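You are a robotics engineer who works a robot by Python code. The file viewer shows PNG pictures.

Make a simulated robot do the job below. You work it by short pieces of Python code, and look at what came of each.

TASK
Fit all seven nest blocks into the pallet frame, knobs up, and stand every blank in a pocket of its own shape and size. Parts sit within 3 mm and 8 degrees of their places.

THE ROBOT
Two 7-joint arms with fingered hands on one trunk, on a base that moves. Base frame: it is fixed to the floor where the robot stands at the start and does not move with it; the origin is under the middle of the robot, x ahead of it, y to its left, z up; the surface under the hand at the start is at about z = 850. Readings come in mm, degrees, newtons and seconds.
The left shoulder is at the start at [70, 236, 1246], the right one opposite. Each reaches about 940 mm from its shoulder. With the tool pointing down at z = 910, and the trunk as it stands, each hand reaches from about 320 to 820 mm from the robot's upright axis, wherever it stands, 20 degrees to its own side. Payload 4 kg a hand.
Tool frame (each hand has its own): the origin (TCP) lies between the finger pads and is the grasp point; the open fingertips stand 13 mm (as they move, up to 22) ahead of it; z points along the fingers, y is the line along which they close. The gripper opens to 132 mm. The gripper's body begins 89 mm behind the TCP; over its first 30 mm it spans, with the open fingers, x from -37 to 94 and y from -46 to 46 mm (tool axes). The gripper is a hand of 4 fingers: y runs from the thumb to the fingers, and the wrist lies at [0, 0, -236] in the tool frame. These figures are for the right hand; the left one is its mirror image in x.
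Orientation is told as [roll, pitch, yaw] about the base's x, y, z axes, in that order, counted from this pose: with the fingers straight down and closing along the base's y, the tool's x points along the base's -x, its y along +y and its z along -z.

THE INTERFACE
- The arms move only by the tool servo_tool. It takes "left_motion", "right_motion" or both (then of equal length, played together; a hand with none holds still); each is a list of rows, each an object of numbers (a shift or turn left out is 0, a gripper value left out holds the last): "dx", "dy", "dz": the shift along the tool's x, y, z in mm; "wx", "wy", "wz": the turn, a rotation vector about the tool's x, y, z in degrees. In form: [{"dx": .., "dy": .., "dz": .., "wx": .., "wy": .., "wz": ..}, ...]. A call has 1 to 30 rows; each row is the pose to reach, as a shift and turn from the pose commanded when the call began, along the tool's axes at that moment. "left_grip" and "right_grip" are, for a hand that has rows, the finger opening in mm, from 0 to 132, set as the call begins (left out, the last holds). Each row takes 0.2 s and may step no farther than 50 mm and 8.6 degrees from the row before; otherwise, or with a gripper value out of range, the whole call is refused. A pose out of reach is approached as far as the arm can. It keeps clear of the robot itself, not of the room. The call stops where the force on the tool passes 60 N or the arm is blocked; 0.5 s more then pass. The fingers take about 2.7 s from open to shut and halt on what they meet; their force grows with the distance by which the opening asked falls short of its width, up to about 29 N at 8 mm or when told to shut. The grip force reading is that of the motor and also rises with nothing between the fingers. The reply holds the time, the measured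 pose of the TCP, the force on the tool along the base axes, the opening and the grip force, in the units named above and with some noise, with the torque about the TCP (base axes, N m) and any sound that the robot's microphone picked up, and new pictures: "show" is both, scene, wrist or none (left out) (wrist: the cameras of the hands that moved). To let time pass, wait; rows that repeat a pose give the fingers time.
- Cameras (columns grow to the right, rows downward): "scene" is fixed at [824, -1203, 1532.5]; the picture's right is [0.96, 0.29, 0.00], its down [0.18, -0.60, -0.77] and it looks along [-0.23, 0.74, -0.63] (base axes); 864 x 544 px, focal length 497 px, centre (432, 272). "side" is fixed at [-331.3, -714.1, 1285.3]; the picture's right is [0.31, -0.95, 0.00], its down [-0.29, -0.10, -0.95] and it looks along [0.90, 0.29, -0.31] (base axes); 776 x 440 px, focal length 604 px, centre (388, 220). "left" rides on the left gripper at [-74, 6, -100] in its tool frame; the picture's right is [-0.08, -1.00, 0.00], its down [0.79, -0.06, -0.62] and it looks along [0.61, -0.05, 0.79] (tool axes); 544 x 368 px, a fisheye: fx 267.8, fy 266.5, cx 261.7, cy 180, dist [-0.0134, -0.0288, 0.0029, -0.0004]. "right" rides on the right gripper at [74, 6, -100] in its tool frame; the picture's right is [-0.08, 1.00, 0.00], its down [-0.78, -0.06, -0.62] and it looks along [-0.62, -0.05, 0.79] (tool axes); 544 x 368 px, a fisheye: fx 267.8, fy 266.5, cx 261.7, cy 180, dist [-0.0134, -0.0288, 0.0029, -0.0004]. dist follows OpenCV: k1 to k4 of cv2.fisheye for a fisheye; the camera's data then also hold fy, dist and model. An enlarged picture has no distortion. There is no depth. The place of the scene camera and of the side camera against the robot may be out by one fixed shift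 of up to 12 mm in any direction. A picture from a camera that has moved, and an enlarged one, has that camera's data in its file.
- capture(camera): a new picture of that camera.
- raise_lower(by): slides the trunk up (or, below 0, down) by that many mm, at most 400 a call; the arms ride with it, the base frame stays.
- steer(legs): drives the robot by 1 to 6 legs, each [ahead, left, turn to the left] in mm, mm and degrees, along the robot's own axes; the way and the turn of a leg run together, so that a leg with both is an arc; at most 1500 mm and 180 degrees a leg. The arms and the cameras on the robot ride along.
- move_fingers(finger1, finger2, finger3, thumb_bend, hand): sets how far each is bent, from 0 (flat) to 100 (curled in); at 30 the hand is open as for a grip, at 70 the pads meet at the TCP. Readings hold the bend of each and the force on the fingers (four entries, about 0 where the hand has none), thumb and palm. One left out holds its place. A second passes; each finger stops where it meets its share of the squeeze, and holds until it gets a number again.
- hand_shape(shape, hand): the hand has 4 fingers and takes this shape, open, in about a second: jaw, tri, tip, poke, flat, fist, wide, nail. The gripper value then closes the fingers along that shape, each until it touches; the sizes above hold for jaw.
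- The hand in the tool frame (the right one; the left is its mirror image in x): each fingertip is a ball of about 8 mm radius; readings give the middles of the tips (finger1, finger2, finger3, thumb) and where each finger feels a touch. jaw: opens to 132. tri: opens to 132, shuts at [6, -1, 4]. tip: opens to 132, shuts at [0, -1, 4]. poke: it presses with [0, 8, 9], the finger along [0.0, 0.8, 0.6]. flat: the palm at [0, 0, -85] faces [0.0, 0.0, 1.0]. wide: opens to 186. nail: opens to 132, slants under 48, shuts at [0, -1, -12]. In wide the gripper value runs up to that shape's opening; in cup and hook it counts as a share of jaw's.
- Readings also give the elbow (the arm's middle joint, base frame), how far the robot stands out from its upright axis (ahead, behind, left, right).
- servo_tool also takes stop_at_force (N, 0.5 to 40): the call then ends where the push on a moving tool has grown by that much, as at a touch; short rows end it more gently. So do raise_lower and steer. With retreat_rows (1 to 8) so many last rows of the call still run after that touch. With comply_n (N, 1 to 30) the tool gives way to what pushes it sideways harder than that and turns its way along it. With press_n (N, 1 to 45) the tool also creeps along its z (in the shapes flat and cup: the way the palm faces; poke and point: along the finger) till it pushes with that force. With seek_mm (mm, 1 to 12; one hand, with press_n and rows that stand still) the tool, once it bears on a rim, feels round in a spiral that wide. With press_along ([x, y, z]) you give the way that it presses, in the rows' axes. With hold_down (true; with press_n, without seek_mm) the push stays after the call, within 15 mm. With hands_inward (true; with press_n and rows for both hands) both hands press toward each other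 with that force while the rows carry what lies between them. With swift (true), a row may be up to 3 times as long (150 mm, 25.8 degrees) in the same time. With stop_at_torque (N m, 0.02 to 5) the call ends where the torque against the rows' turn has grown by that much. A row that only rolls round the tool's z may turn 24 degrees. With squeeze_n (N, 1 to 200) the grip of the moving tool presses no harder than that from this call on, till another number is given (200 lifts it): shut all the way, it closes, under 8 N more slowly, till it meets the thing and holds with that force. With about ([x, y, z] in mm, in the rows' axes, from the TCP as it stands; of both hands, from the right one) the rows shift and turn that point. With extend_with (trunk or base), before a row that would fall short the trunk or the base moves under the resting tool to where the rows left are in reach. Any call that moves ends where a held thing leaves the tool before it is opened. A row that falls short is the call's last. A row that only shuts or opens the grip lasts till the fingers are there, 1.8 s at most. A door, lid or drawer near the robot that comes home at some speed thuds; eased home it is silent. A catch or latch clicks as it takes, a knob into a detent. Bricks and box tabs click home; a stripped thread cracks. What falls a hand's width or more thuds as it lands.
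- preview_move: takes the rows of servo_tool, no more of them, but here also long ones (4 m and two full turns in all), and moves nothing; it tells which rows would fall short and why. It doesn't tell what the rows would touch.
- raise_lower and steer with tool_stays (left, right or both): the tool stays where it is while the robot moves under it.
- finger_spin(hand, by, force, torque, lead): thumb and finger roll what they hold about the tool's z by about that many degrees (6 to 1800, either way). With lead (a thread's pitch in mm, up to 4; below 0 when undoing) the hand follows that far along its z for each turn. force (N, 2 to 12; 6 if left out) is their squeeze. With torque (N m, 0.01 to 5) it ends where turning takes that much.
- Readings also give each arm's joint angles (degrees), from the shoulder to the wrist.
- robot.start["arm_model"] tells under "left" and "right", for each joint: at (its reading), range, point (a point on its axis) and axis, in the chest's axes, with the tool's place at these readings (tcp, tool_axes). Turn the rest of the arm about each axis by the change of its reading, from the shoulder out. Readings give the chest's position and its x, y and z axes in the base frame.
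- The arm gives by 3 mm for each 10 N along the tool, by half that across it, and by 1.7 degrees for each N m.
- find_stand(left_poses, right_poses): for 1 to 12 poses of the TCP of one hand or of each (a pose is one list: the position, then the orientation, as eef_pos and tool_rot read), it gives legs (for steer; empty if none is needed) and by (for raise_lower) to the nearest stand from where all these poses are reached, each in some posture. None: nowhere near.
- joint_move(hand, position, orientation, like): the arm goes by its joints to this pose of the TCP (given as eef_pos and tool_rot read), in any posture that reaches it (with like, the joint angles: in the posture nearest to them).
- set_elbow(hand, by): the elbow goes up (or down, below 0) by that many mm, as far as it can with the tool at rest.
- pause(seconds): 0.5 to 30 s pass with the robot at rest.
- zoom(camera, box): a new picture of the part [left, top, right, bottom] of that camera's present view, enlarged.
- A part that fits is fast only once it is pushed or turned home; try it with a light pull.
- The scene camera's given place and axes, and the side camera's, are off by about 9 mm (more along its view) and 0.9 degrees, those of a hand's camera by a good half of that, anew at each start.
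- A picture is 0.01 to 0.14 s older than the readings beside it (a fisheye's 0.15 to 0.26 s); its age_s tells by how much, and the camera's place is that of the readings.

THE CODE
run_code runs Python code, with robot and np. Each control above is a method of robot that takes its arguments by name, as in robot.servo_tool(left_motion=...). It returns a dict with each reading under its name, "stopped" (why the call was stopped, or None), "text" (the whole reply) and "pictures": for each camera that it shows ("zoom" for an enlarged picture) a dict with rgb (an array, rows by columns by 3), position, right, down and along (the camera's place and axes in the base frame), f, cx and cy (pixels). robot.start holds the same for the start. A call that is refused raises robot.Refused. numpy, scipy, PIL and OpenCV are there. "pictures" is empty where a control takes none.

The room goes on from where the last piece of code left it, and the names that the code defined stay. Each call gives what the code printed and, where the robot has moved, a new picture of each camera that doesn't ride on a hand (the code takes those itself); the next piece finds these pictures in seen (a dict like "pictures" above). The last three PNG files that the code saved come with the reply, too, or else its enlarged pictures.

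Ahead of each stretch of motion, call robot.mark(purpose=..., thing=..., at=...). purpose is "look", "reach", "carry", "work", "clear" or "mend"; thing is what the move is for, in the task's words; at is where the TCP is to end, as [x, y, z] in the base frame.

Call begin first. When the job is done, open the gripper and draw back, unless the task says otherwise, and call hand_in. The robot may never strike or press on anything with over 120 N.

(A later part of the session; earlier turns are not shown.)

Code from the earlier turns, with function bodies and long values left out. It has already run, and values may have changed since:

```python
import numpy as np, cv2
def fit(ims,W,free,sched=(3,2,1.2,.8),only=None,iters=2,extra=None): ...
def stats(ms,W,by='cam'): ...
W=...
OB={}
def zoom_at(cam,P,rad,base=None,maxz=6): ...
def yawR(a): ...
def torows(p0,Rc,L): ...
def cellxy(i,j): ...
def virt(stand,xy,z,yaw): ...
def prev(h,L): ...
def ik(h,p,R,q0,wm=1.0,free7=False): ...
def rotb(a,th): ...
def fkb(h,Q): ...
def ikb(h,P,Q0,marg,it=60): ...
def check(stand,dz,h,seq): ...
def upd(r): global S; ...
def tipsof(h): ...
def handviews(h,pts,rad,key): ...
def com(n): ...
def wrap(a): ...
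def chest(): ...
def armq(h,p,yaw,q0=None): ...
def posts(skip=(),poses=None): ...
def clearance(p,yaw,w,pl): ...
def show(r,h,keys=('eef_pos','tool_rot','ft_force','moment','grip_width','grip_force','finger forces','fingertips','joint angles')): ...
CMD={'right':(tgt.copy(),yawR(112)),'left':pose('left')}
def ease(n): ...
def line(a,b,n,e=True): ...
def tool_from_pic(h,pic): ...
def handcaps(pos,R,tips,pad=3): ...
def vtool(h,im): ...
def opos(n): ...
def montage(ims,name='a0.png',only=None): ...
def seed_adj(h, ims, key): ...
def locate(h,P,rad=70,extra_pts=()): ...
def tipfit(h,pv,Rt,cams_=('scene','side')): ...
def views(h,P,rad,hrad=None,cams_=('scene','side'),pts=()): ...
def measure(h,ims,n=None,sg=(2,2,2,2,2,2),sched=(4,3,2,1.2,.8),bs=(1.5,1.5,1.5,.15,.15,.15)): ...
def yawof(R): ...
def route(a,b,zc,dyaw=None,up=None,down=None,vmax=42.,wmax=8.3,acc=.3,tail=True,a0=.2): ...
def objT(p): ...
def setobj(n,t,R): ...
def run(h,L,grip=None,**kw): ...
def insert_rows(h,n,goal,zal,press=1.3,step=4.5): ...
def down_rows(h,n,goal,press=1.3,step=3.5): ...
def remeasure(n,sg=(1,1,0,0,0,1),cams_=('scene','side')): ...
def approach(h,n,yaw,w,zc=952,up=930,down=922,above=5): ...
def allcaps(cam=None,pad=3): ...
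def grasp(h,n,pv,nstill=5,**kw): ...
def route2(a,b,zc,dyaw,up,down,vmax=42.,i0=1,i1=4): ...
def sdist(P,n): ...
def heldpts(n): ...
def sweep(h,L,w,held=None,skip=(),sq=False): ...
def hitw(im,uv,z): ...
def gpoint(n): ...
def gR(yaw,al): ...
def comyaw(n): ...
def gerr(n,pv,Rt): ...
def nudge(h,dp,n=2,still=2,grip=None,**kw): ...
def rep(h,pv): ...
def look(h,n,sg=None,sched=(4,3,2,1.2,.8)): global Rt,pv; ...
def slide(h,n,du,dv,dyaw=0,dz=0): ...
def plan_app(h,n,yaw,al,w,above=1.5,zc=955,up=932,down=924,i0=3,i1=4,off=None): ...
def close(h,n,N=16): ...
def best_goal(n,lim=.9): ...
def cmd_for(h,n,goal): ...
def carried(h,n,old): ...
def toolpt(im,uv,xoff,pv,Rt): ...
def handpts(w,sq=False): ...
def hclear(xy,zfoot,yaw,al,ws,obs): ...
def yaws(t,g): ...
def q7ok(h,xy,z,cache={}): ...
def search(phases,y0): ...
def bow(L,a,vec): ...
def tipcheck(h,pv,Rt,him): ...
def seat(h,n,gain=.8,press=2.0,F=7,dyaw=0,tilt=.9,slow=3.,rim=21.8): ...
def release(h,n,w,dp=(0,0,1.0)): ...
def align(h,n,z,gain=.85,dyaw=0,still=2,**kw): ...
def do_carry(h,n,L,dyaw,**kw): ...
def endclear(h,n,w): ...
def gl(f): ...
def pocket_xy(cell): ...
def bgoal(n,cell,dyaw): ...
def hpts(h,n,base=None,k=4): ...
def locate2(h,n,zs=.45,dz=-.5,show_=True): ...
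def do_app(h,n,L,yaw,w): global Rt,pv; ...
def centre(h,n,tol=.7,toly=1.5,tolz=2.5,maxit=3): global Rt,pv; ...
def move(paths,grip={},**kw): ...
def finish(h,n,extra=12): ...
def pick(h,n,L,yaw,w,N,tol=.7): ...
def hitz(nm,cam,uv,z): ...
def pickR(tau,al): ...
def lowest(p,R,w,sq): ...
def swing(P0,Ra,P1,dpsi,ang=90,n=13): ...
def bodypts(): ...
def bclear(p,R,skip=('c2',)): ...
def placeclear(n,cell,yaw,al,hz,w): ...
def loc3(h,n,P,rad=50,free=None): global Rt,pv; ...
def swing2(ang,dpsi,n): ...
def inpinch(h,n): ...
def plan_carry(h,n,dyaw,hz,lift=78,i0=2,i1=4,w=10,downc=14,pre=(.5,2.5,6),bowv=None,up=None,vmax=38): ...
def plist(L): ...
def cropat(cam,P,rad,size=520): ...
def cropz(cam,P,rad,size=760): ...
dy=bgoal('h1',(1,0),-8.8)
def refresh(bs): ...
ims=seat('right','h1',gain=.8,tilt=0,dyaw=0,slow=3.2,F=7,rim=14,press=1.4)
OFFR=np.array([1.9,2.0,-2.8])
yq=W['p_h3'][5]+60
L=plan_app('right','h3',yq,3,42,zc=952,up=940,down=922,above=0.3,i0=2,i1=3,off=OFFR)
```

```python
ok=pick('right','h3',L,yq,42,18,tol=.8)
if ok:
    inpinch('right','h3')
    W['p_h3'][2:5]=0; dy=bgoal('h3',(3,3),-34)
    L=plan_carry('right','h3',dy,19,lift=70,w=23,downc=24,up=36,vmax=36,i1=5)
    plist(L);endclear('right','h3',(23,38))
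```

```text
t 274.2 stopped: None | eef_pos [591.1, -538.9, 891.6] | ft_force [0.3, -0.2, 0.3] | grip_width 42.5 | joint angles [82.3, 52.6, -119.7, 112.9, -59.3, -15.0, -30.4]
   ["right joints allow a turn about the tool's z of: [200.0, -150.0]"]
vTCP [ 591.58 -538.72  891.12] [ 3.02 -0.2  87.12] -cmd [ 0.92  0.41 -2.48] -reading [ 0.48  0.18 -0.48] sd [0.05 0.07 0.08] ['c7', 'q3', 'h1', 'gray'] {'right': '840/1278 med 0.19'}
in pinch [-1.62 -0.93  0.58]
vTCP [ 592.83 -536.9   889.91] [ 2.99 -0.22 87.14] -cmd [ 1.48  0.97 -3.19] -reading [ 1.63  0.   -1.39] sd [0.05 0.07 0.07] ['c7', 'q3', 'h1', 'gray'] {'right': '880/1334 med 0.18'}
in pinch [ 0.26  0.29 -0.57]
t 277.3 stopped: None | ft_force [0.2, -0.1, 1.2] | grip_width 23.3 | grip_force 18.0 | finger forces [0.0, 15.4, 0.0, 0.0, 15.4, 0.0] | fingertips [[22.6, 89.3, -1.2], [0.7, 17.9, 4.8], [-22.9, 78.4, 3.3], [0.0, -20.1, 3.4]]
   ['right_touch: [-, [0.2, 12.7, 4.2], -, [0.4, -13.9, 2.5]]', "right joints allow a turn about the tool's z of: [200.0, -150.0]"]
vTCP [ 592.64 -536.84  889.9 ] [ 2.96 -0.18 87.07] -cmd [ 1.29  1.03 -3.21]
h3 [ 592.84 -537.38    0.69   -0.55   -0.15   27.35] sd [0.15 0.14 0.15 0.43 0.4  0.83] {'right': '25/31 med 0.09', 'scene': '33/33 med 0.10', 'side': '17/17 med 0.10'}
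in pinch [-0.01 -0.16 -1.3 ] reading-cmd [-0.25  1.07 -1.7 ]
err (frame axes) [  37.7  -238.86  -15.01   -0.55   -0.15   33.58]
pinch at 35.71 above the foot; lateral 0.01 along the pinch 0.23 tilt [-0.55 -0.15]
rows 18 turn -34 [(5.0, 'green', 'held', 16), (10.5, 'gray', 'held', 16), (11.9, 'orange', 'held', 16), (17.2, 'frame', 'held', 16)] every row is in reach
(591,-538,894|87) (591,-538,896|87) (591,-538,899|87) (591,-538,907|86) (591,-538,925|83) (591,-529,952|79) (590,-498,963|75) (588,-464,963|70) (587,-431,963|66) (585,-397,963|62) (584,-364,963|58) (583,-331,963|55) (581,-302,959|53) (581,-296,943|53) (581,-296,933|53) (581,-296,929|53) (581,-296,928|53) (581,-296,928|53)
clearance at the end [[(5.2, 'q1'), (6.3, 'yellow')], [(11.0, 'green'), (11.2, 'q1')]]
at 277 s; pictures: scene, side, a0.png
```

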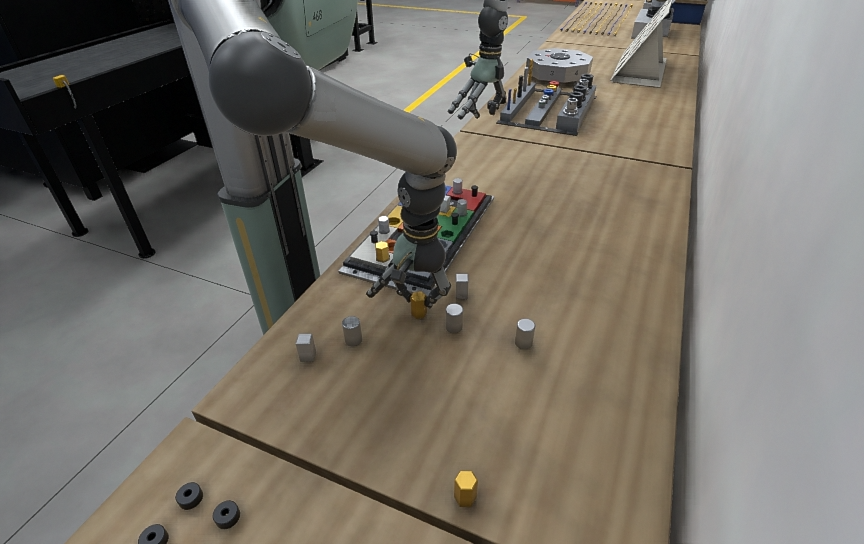

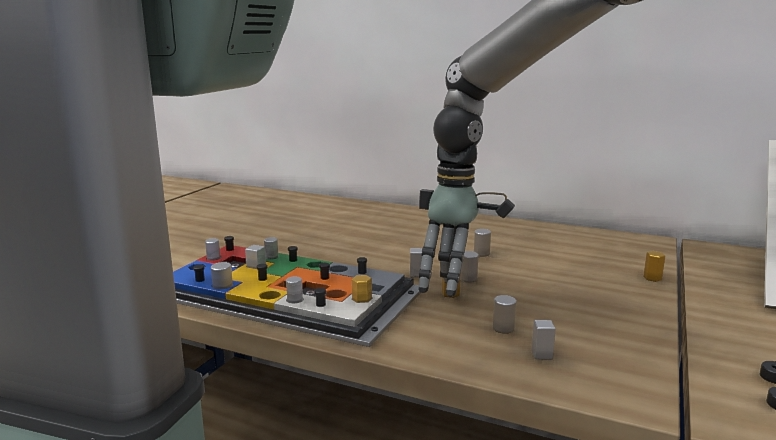

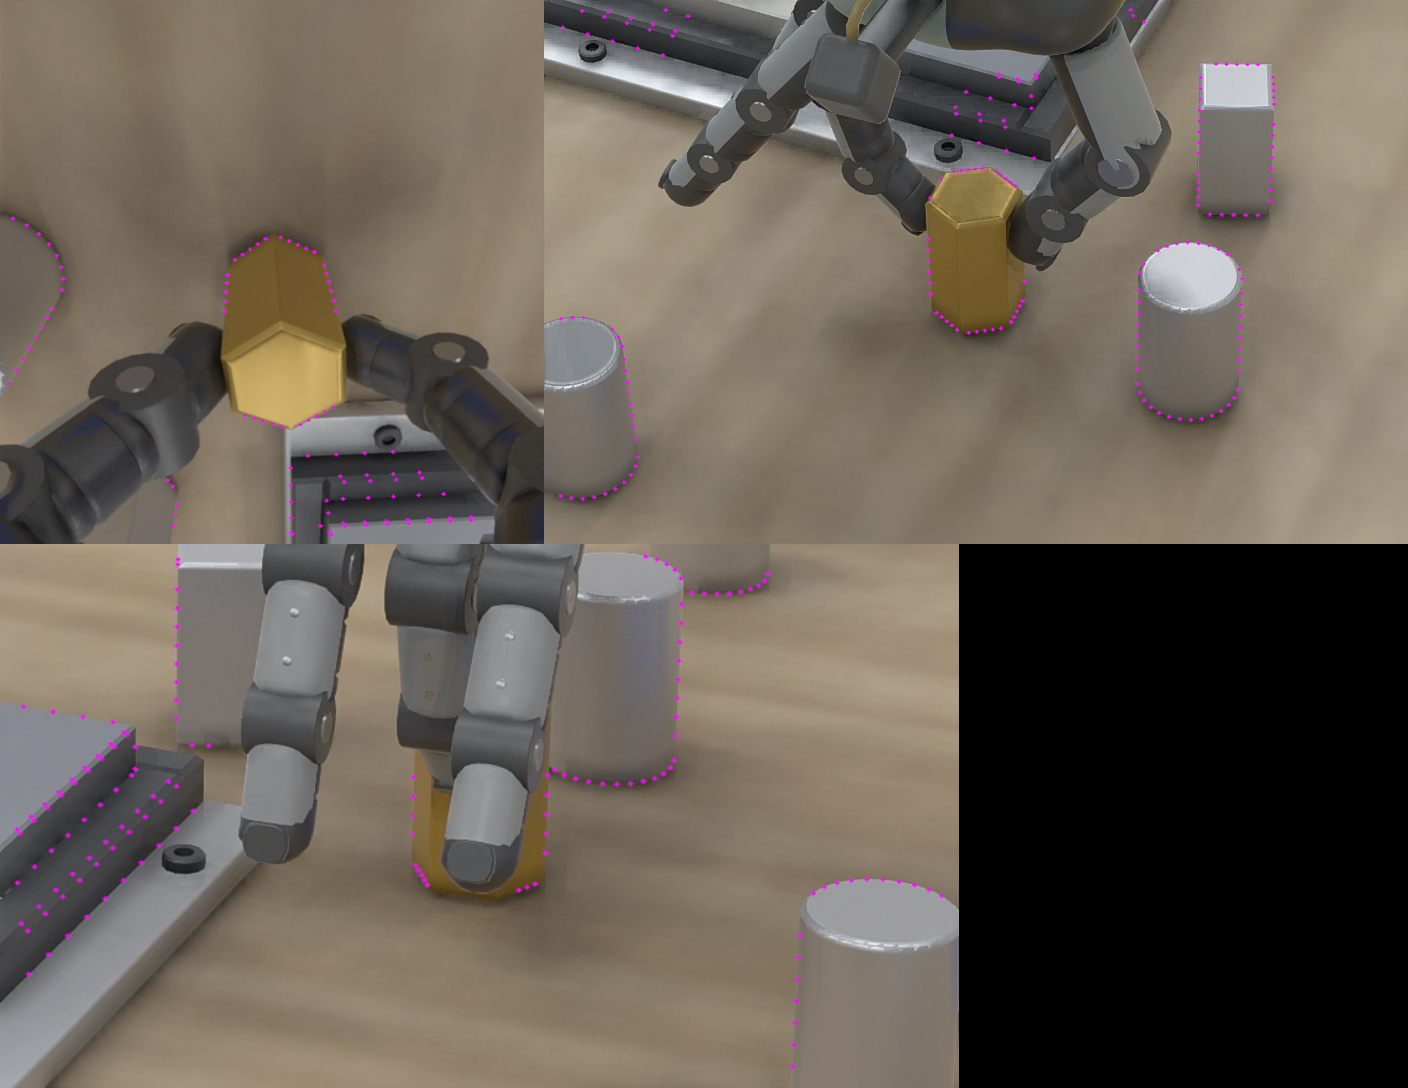

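```python
ims=do_carry('right','h3',L,dy);inpinch('right','h3');endclear('right','h3',(23,38))
montage(ims)
```

```text
t 281.2 stopped: None | eef_pos [584.1, -294.6, 926.9] | tool_rot [3.2, -0.2, 53.5] | ft_force [0.9, 0.2, -2.4] | grip_width 23.2 | finger forces [0.1, 15.5, 0.1, 0.1, 15.4, 0.0] | joint angles [80.2, 17.2, -109.4, 108.6, -69.5, -13.7, 36.4]
   ['right_touch: [-, [-0.6, 13.6, 4.0], -, [-0.7, -13.4, 3.0]]', "right joints allow a turn about the tool's z of: [140.0, -220.0]"]
vTCP [ 584.26 -293.83  924.19] [ 3.03 -0.32 53.54] -cmd [ 3.09  2.49 -3.61]
h3 [ 584.06 -294.67   35.06   -0.83    0.06   -6.52] sd [0.15 0.16 0.11 0.47 0.47 0.83] {'right': '29/30 med 0.10', 'scene': '26/27 med 0.09', 'side': '31/34 med 0.16'}
in pinch [ 0.17 -0.1  -1.37] reading-cmd [ 2.93  1.71 -0.9 ]
err (frame axes) [ 1.59  1.36 19.36 -0.83  0.06 -0.11]
pinch at 35.64 above the foot; lateral 0.19 along the pinch 0.18 tilt [-0.83  0.06]
clearance at the end [[(6.1, 'q1'), (6.8, 'yellow')], [(10.1, 'green'), (11.2, 'orange')]]
at 281 s; pictures: scene, side, a0.png
```

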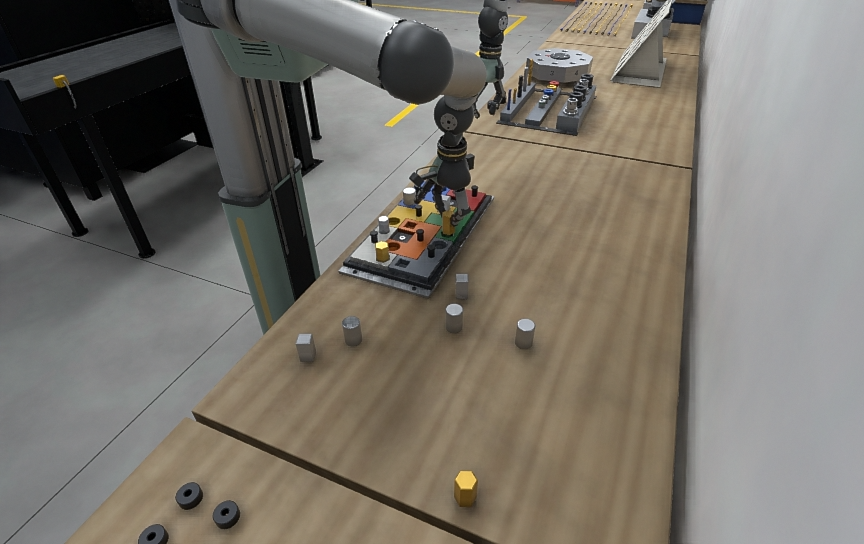

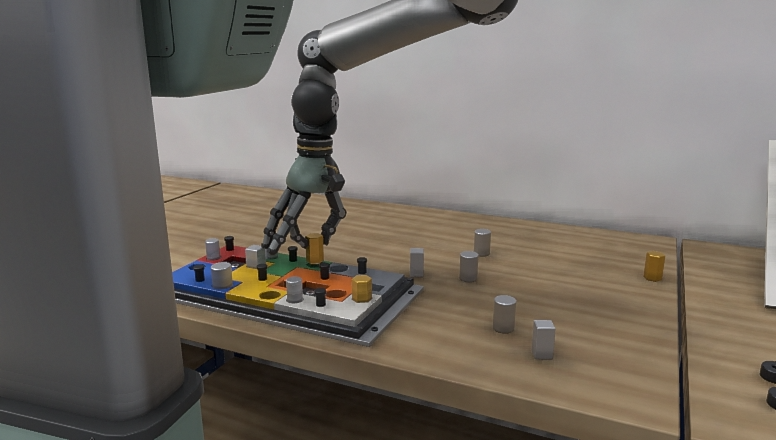

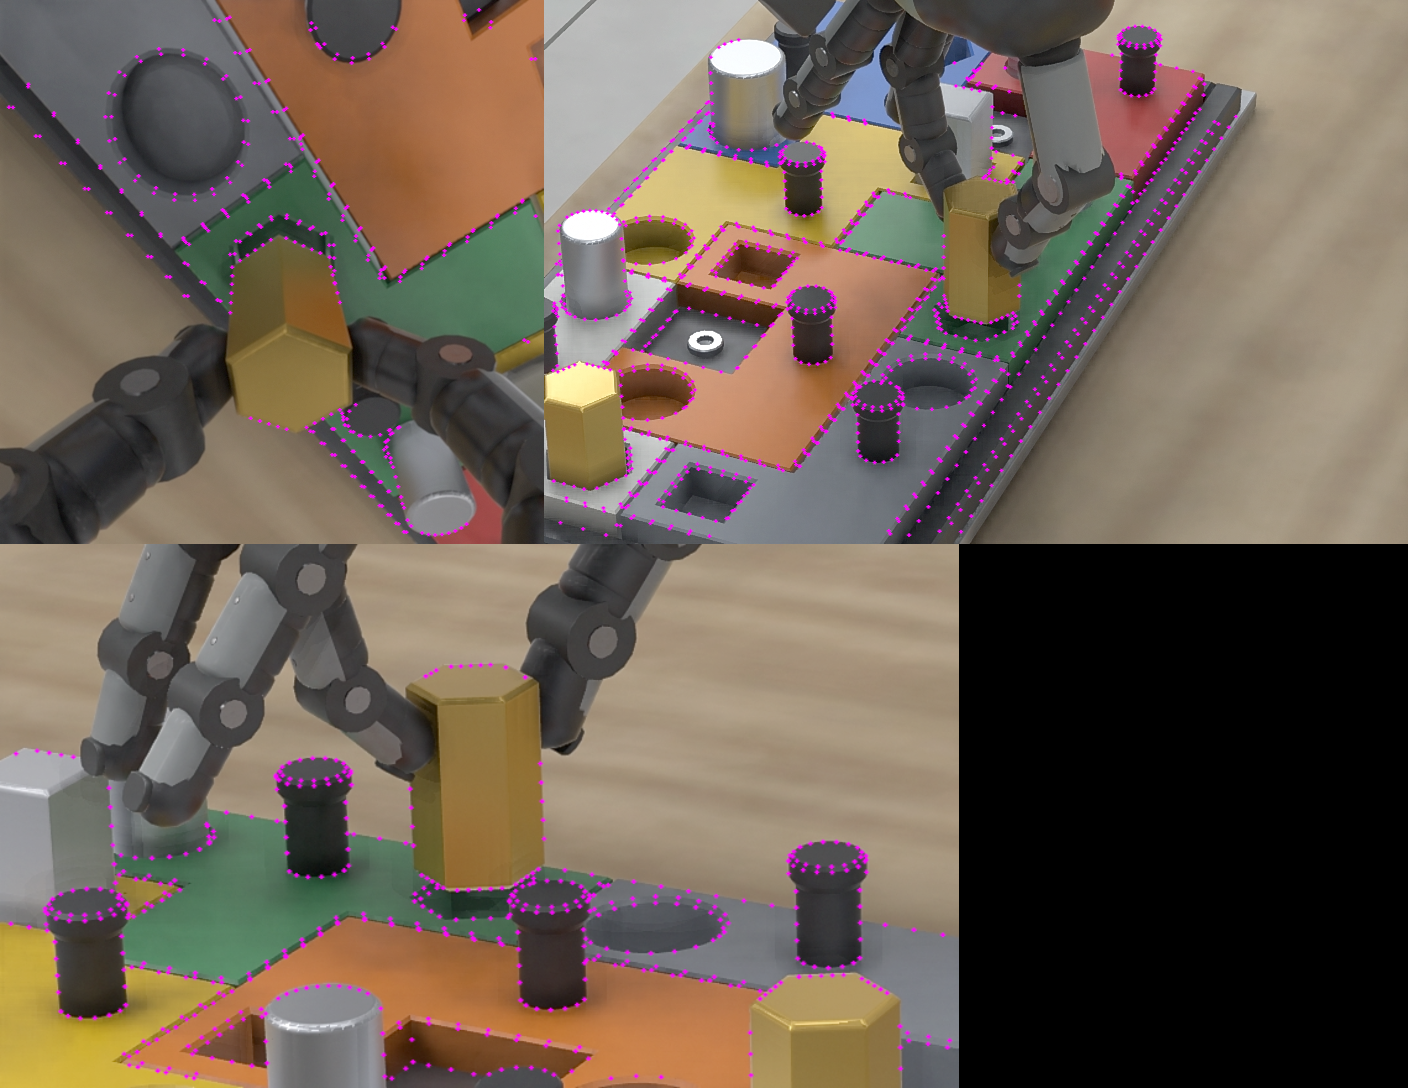

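```python
ims=seat('right','h3',gain=.8,tilt=0.3,dyaw=0,slow=3.2,F=7,rim=14,press=1.4)
montage(ims)
```

```text
t 284.1 stopped: None | ft_force [-0.1, 0.0, 1.2] | moment [0.01, 0.02, 0.03] | finger forces [0.0, 16.3, 0.0, 0.1, 16.5, 0.0]
   ['right_touch: [-, [0.0, 12.9, 3.8], -, [0.3, -13.9, 2.9]]', "right joints allow a turn about the tool's z of: [140.0, -220.0]"]
vTCP [ 581.49 -294.77  905.12] [ 3.02 -0.46 53.5 ] -cmd [ 1.72  2.65 -1.92]
h3 [ 581.13 -295.99   16.29   -1.38    0.31   -6.57] sd [0.4  0.44 0.14 0.84 0.78 1.16] {'right': '15/16 med 0.09', 'scene': '13/13 med 0.09', 'side': '16/16 med 0.19'}
in pinch [ 0.18 -0.1  -1.66] reading-cmd [ 0.03  2.02 -0.84]
err (frame axes) [-1.17 -0.28  0.59 -1.38  0.31 -0.16]
at 284 s; pictures: scene, side, a0.png
```

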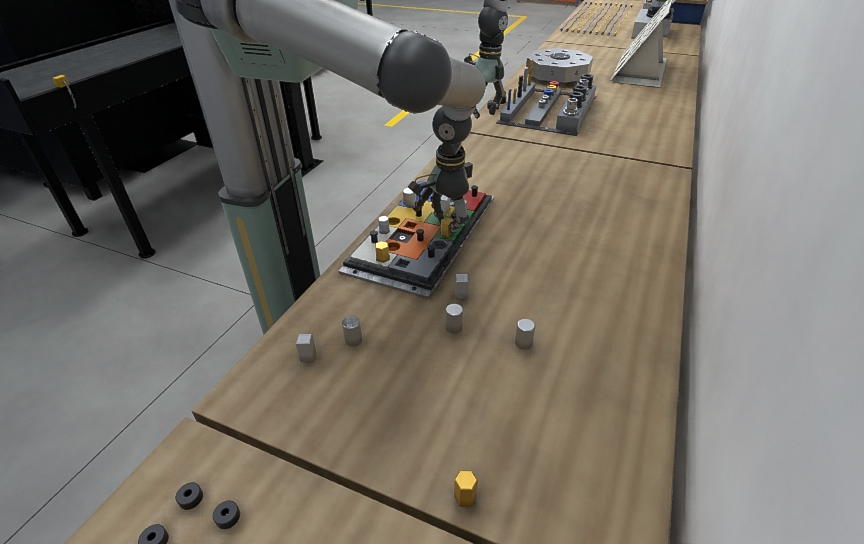

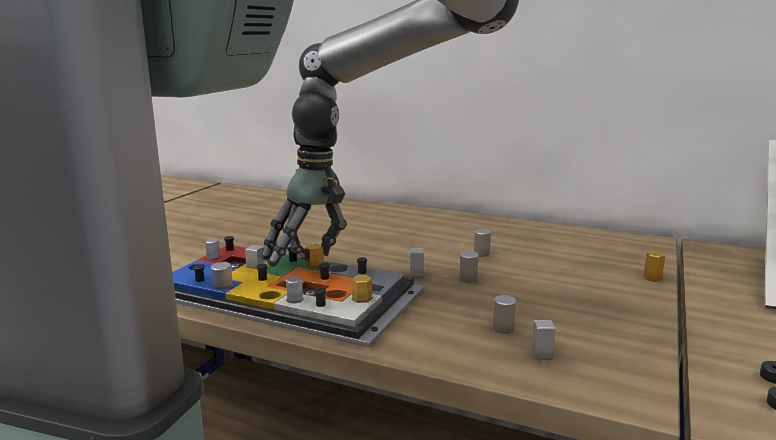

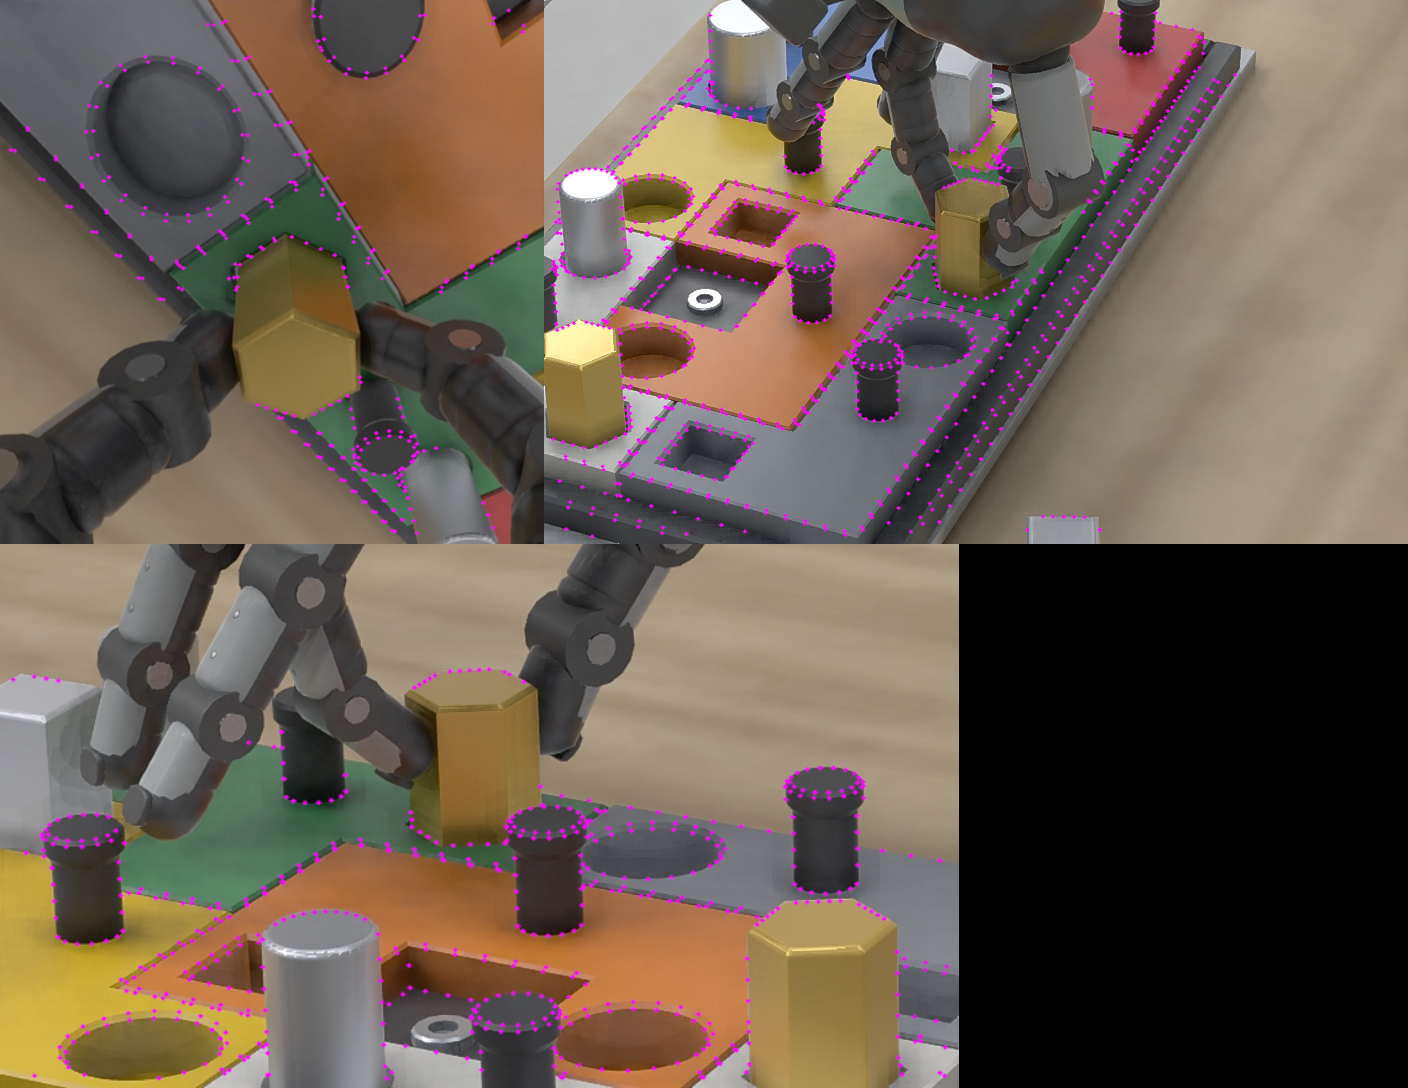

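```python
finish('right','h3',11)
OFFR=np.array([1.6,1.2,-2.7])
l=remeasure('q2',(1,1,0,0,0,2))
yq=W['p_q2'][5]
L0=plan_app('right','q2',yq,3,41,zc=952,up=940,down=922,above=0.3,i0=3,i1=4,off=OFFR)
L=bow(L0,CMD['right'],[30,-11]);print(sweep('right',L,41),prev('right',L).split('\n')[0])
plist(L);montage(l)
```

```text
t 285.3 stopped: None | ft_force [-0.1, -0.8, -0.2] | grip_width 38.6 | finger forces [0.0, 0.0, 0.0, 0.0, 0.1, 0.0]
   ["right joints allow a turn about the tool's z of: [140.0, -220.0]"]
q2 now [ 437.11 -697.64    0.      0.      0.     16.59] vs goal [ -83.67 -269.87  -15.7     0.      0.     23.14] {'scene': '32/36 med 0.08', 'side': '28/36 med 0.12'}
rows 18 turn -37 [(6.9, 'h3', 'hand', 0), (8.5, 'q2', 'hand', 14), (14.8, 'green', 'hand', 0), (15.1, 'gray', 'hand', 0)] every row is in reach
[(6.9, 'h3', 'hand', 0), (8.5, 'q2', 'hand', 14), (14.8, 'green', 'hand', 0), (15.1, 'gray', 'hand', 0)] every row is in reach
(580,-297,916|54) (580,-297,936|54) (577,-320,951|54) (572,-362,952|52) (565,-404,952|49) (557,-445,952|45) (546,-485,952|41) (532,-524,952|37) (516,-561,952|33) (497,-599,952|29) (476,-635,952|25) (454,-670,951|21) (437,-696,934|18) (436,-699,912|17) (436,-699,900|17) (436,-699,895|17) (436,-699,893|17) (436,-699,893|17)
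at 285 s; pictures: scene, side, a0.png
```

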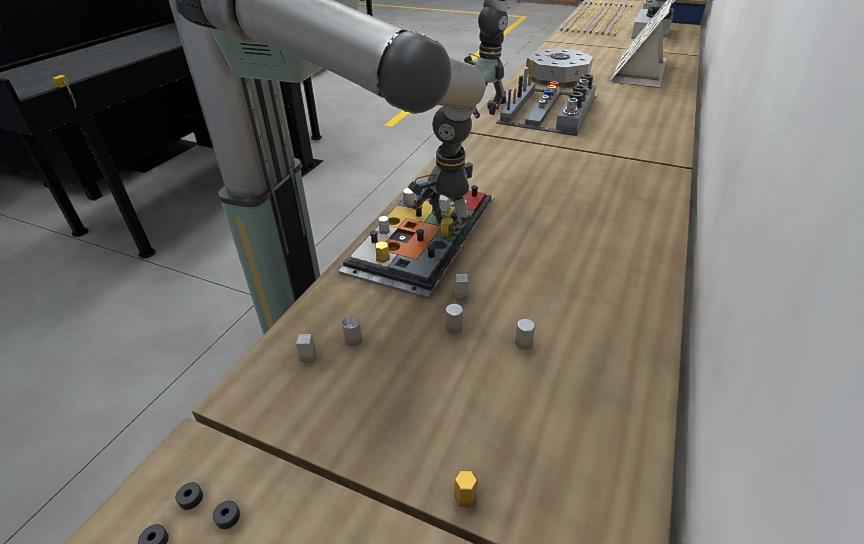

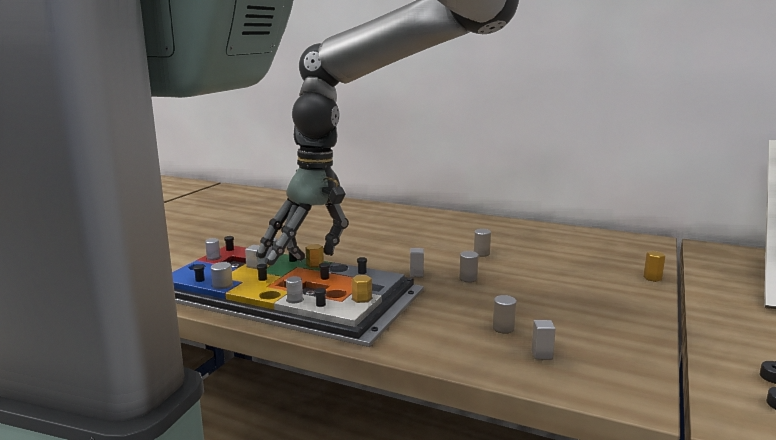

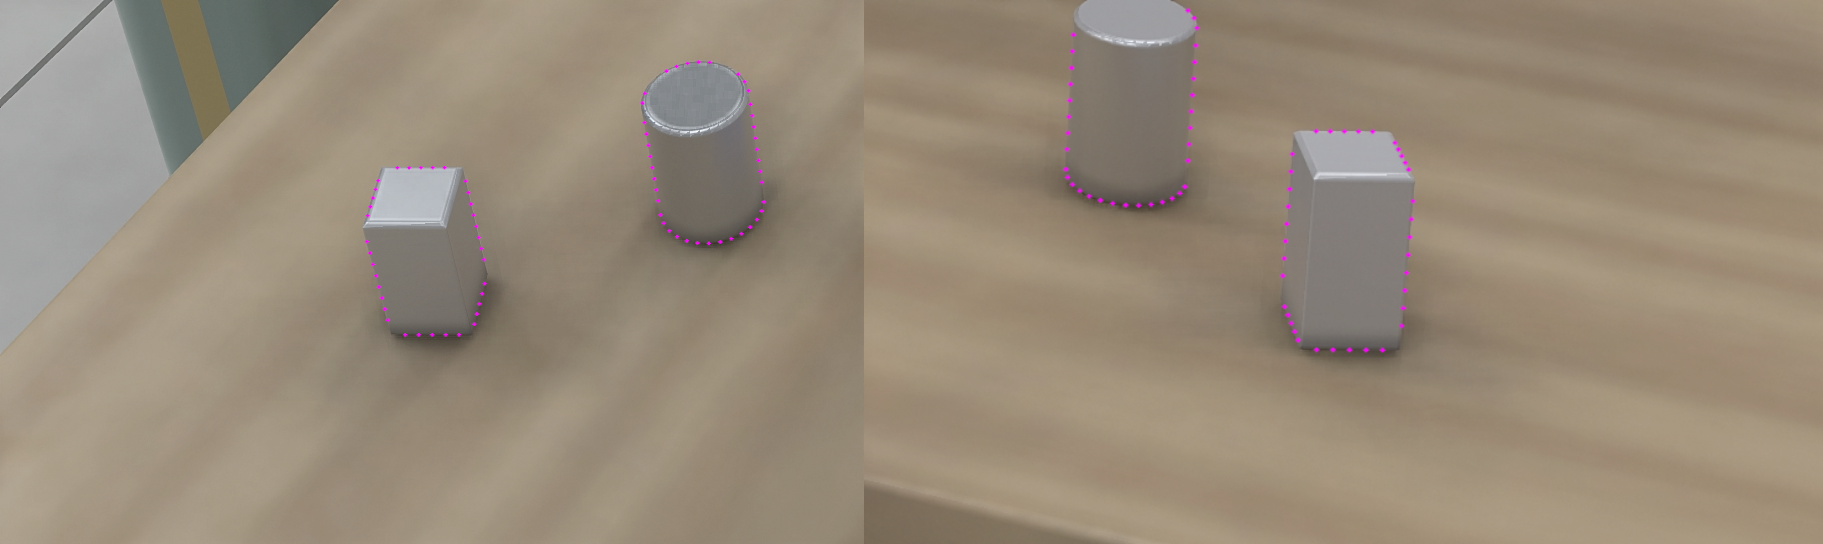

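```python
ok=pick('right','q2',L,yq,None,17,tol=.8)
if ok:
    inpinch('right','q2')
    W['p_q2'][2:5]=0; dy=bgoal('q2',(2,0),-23)
    L=plan_carry('right','q2',dy,19,lift=66,w=20,downc=20,up=30,vmax=36,i1=5,bowv=[25,-8])
    plist(L);endclear('right','q2',(20,35))
```

```text
t 289.3 stopped: None | eef_pos [435.1, -696.8, 890.8] | ft_force [0.3, 0.6, 0.1] | grip_width 38.7 | joint angles [74.6, 95.0, -121.4, 123.5, -47.5, -19.5, 2.4]
   ["right joints allow a turn about the tool's z of: [170.0, -170.0]"]
vTCP [ 436.9  -697.2   889.08] [ 3.01 -0.28 16.8 ] -cmd [ 1.17  1.7  -4.42] -reading [ 1.8  -0.4  -1.72] sd [0.11 0.06 0.13] ['c5', 'h1', 'c7', 'gray'] {'right': '310/489 med 0.23'}
in pinch [-0.25 -0.53 -1.45]
t 290.6 stopped: None | ft_force [-0.1, 0.1, -0.3] | grip_width 19.0 | grip_force 17.8 | finger forces [0.1, 10.4, 0.1, 0.1, 10.4, 0.0] | fingertips [[23.0, 99.5, -8.5], [0.0, 16.6, 4.5], [-23.4, 99.2, -9.3], [0.3, -20.2, 3.1]]
   ['right_touch: [-, [-0.3, 10.9, 5.2], -, [0.0, -13.0, 4.6]]', "right joints allow a turn about the tool's z of: [170.0, -170.0]"]
vTCP [ 437.38 -697.27  888.36] [ 2.99 -0.16 16.67] -cmd [ 1.65  1.63 -5.13]
q2 [ 437.22 -697.16    0.15    0.24   -0.14   16.69] sd [0.19 0.13 0.11 0.27 0.43 0.59] {'right': '30/30 med 0.13', 'scene': '22/22 med 0.22', 'side': '30/30 med 0.17'}
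in pinch [ 0.05  0.03 -2.28] reading-cmd [ 0.27  1.8  -3.6 ]
err (frame axes) [ -52.57 -277.1   -15.55    0.24   -0.14   23.24]
pinch at 34.72 above the foot; lateral 0.05 along the pinch 0.08 tilt [ 0.24 -0.14]
rows 19 turn -23 [(5.0, 'gray', 'held', 17), (12.9, 'orange', 'held', 17), (13.7, 'white', 'held', 17), (18.1, 'h1', 'held', 14)] every row is in reach
(436,-699,894|17) (436,-699,896|17) (436,-699,899|17) (436,-699,907|16) (436,-699,926|14) (442,-690,952|11) (460,-662,959|9) (477,-632,959|6) (492,-601,959|4) (503,-570,959|1) (511,-537,959|-2) (516,-504,959|-4) (518,-469,959|-6) (519,-440,956|-7) (519,-430,943|-7) (519,-430,933|-7) (519,-430,929|-7) (519,-430,928|-7) (519,-430,928|-7)
clearance at the end [[(7.1, 'orange'), (9.1, 'gray')], [(10.1, 'orange'), (11.0, 'gray')]]
at 291 s; pictures: scene, side, a0.png
```

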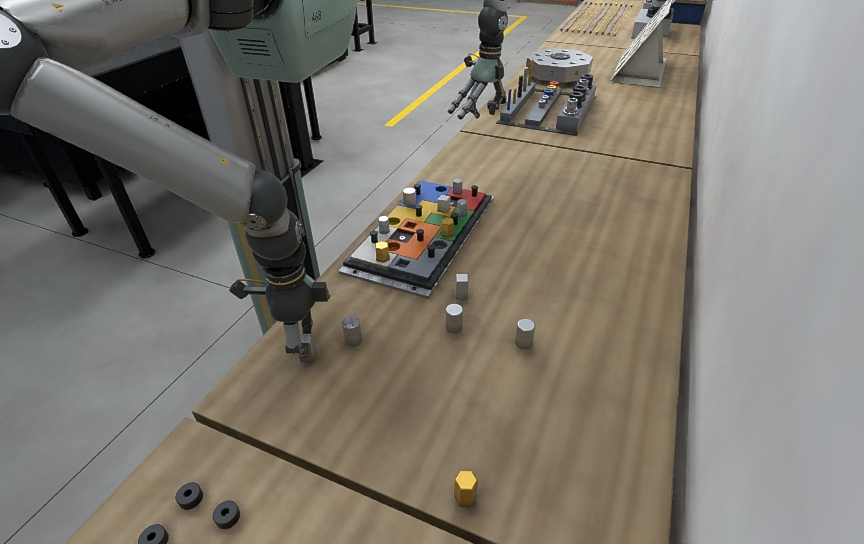

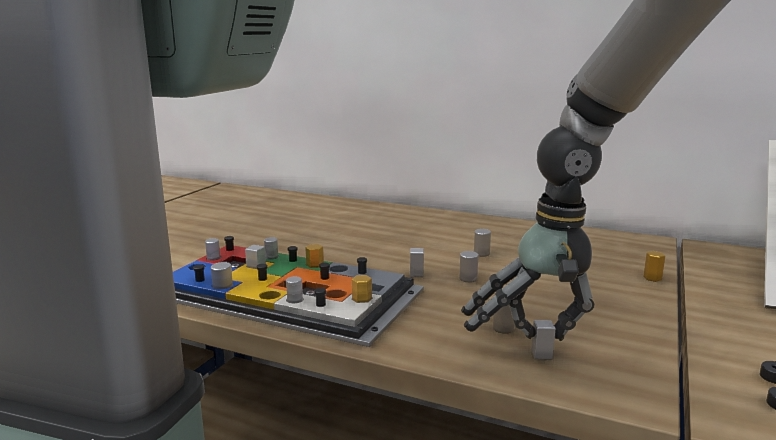

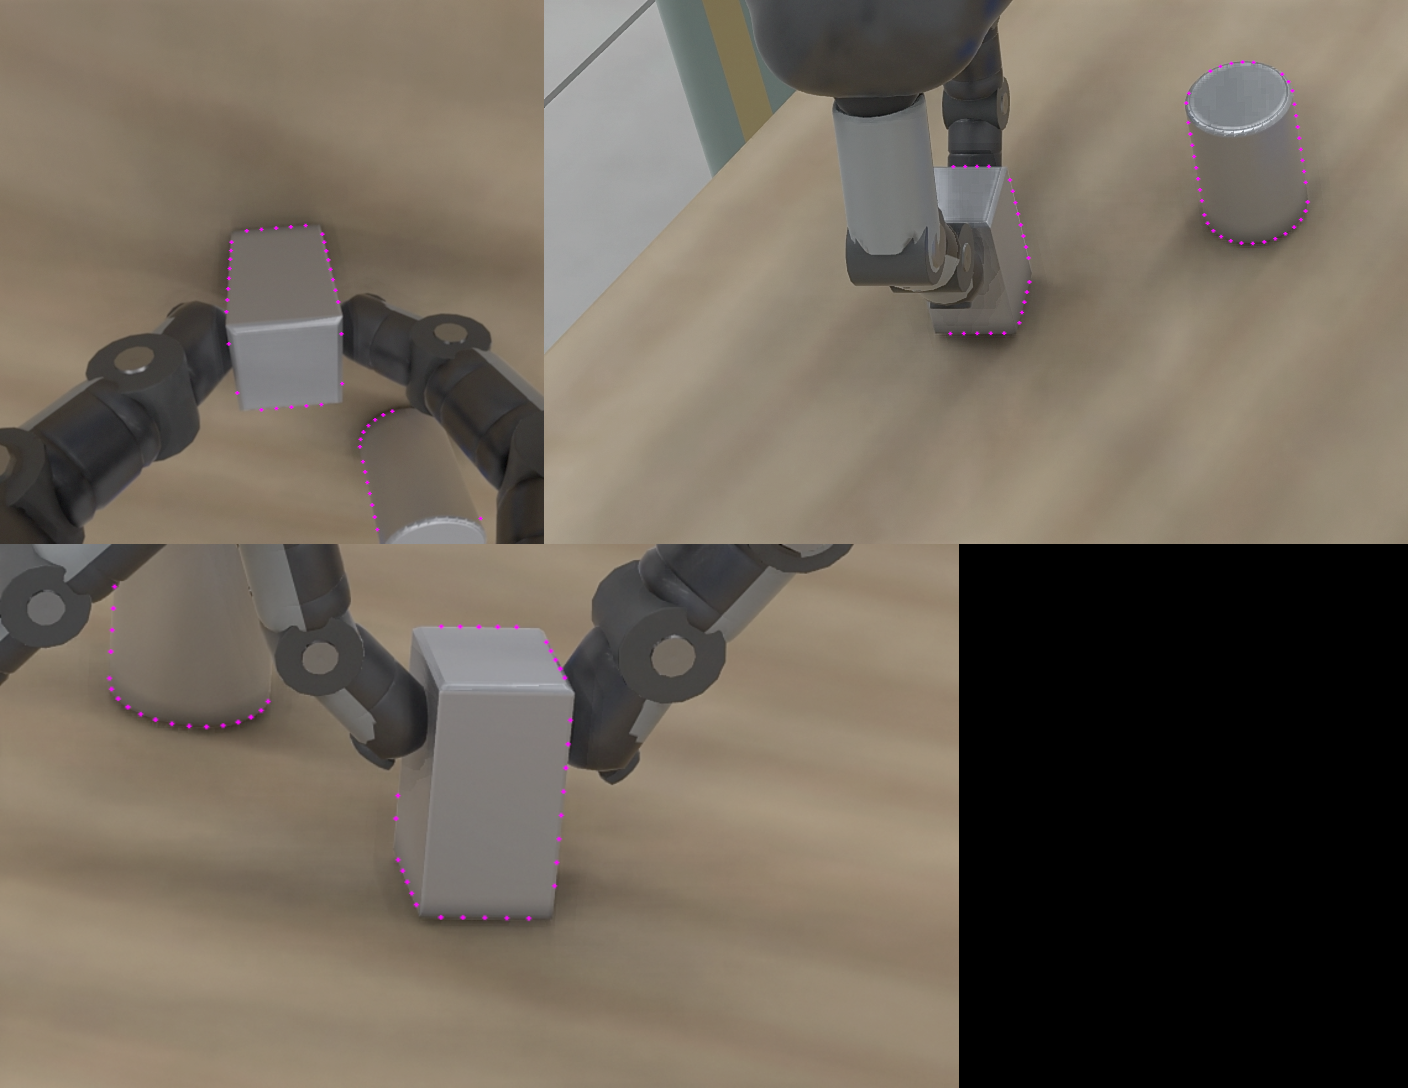

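```python
L=plan_carry('right','q2',dy,18,lift=66,w=20,downc=20,up=30,vmax=36,i1=5,bowv=[25,-8])
ims=do_carry('right','q2',L,dy);inpinch('right','q2');endclear('right','q2',(20,35))
montage(ims)
```

```text
rows 19 turn -23 [(4.0, 'gray', 'held', 17), (12.6, 'orange', 'held', 17), (13.4, 'white', 'held', 17), (17.4, 'frame', 'held', 17)] every row is in reach
t 294.5 stopped: None | eef_pos [519.5, -427.9, 924.5] | tool_rot [3.0, -0.2, -7.0] | ft_force [-0.4, -0.2, -0.6] | grip_width 19.4 | finger forces [0.0, 16.0, 0.1, 0.1, 16.1, 0.0] | joint angles [76.0, 43.2, -111.4, 130.0, -68.4, -27.8, 89.5]
   ['right_touch: [-, [0.1, 12.0, 5.0], -, [0.4, -11.3, 3.5]]', "right joints allow a turn about the tool's z of: [80.0, -270.0]"]
vTCP [ 520.08 -427.25  924.21] [ 2.79 -0.26 -6.91] -cmd [ 0.81  2.3  -2.99]
q2 [ 520.38 -427.62   33.68   -0.68    0.75   -6.93] sd [0.17 0.2  0.12 0.38 0.4  0.65] {'right': '26/27 med 0.18', 'scene': '23/24 med 0.15', 'side': '22/22 med 0.09'}
in pinch [-0.96  0.06  0.05] reading-cmd [ 0.23  1.65 -2.7 ]
err (frame axes) [-0.45  0.09 17.98 -0.68  0.75 -0.3 ]
pinch at 37.03 above the foot; lateral -0.96 along the pinch -0.07 tilt [-0.68  0.75]
clearance at the end [[(9.1, 'orange'), (11.0, 'gray')], [(12.5, 'orange'), (12.6, 'gray')]]
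at 295 s; pictures: scene, side, a0.png
```

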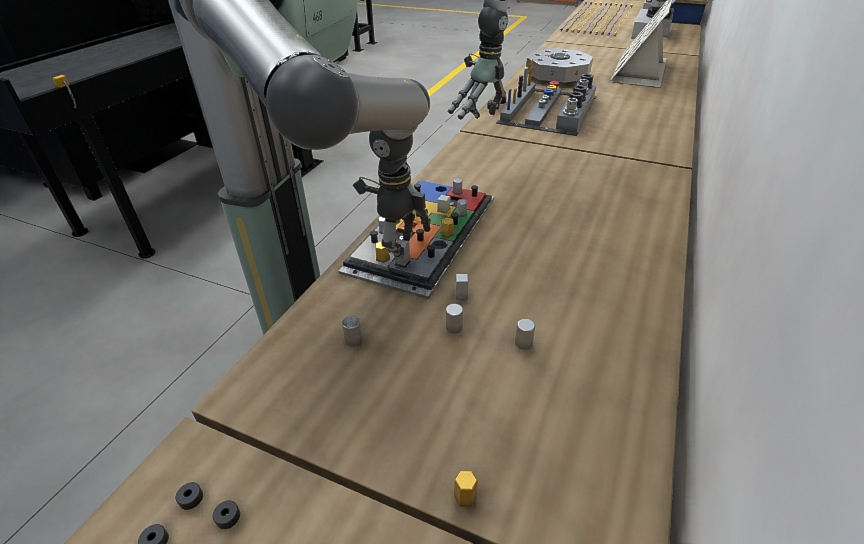

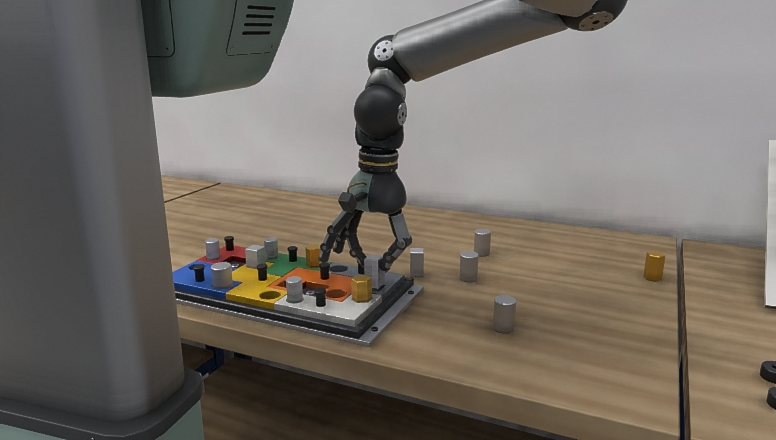

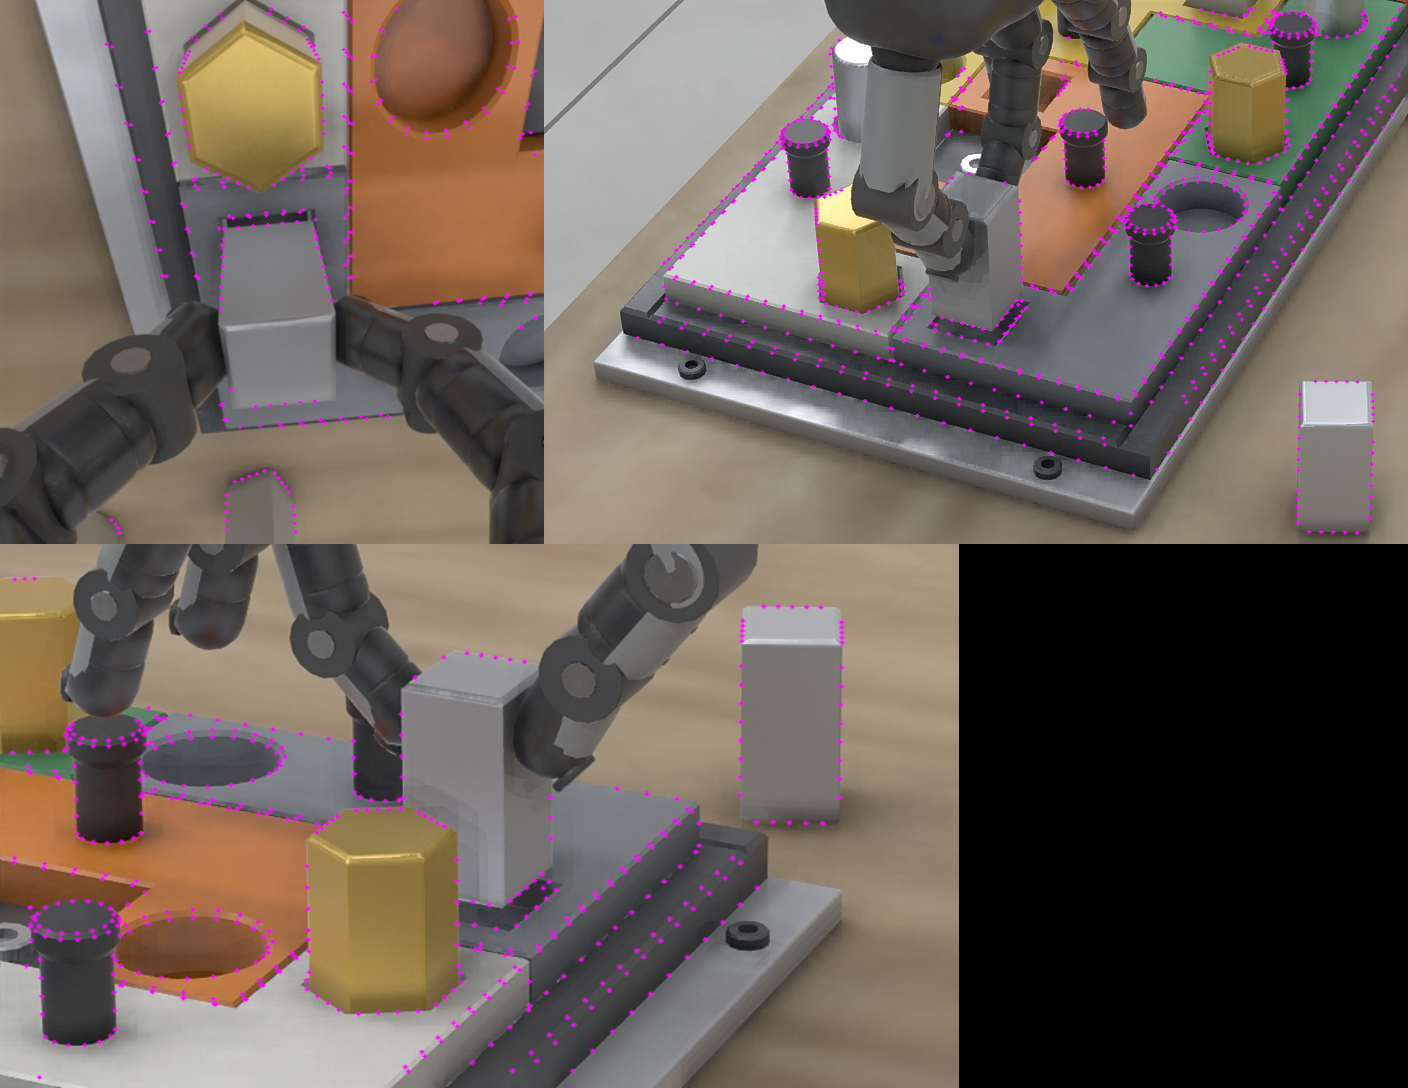

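```python
ims=seat('right','q2',gain=.7,tilt=0.3,dyaw=0,slow=3.2,F=7,rim=14,press=1.4)
montage(ims)
```

```text
t 296.9 stopped: None | ft_force [-1.5, -0.4, 2.0] | moment [0.01, -0.01, -0.01] | finger forces [0.0, 16.5, 0.0, 0.0, 16.3, 0.0]
   ['right_touch: [-, [0.3, 12.4, 5.0], -, [-0.1, -11.5, 2.8]]', "right joints allow a turn about the tool's z of: [90.0, -260.0]"]
vTCP [ 520.89 -427.41  905.58] [ 2.83 -0.14 -6.45] -cmd [ 1.48  2.39 -2.23]
q2 [ 521.28 -427.68   16.16   -0.56   -0.24   -7.04] sd [0.65 0.42 0.18 0.65 1.03 0.9 ] {'right': '18/18 med 0.14', 'scene': '8/9 med 0.27', 'side': '8/8 med 0.05'}
in pinch [-0.42  0.07 -1.07] reading-cmd [ 0.39  2.4  -0.12]
err (frame axes) [ 0.46  0.13  0.46 -0.56 -0.24 -0.41]
at 297 s; pictures: scene, side, a0.png
```

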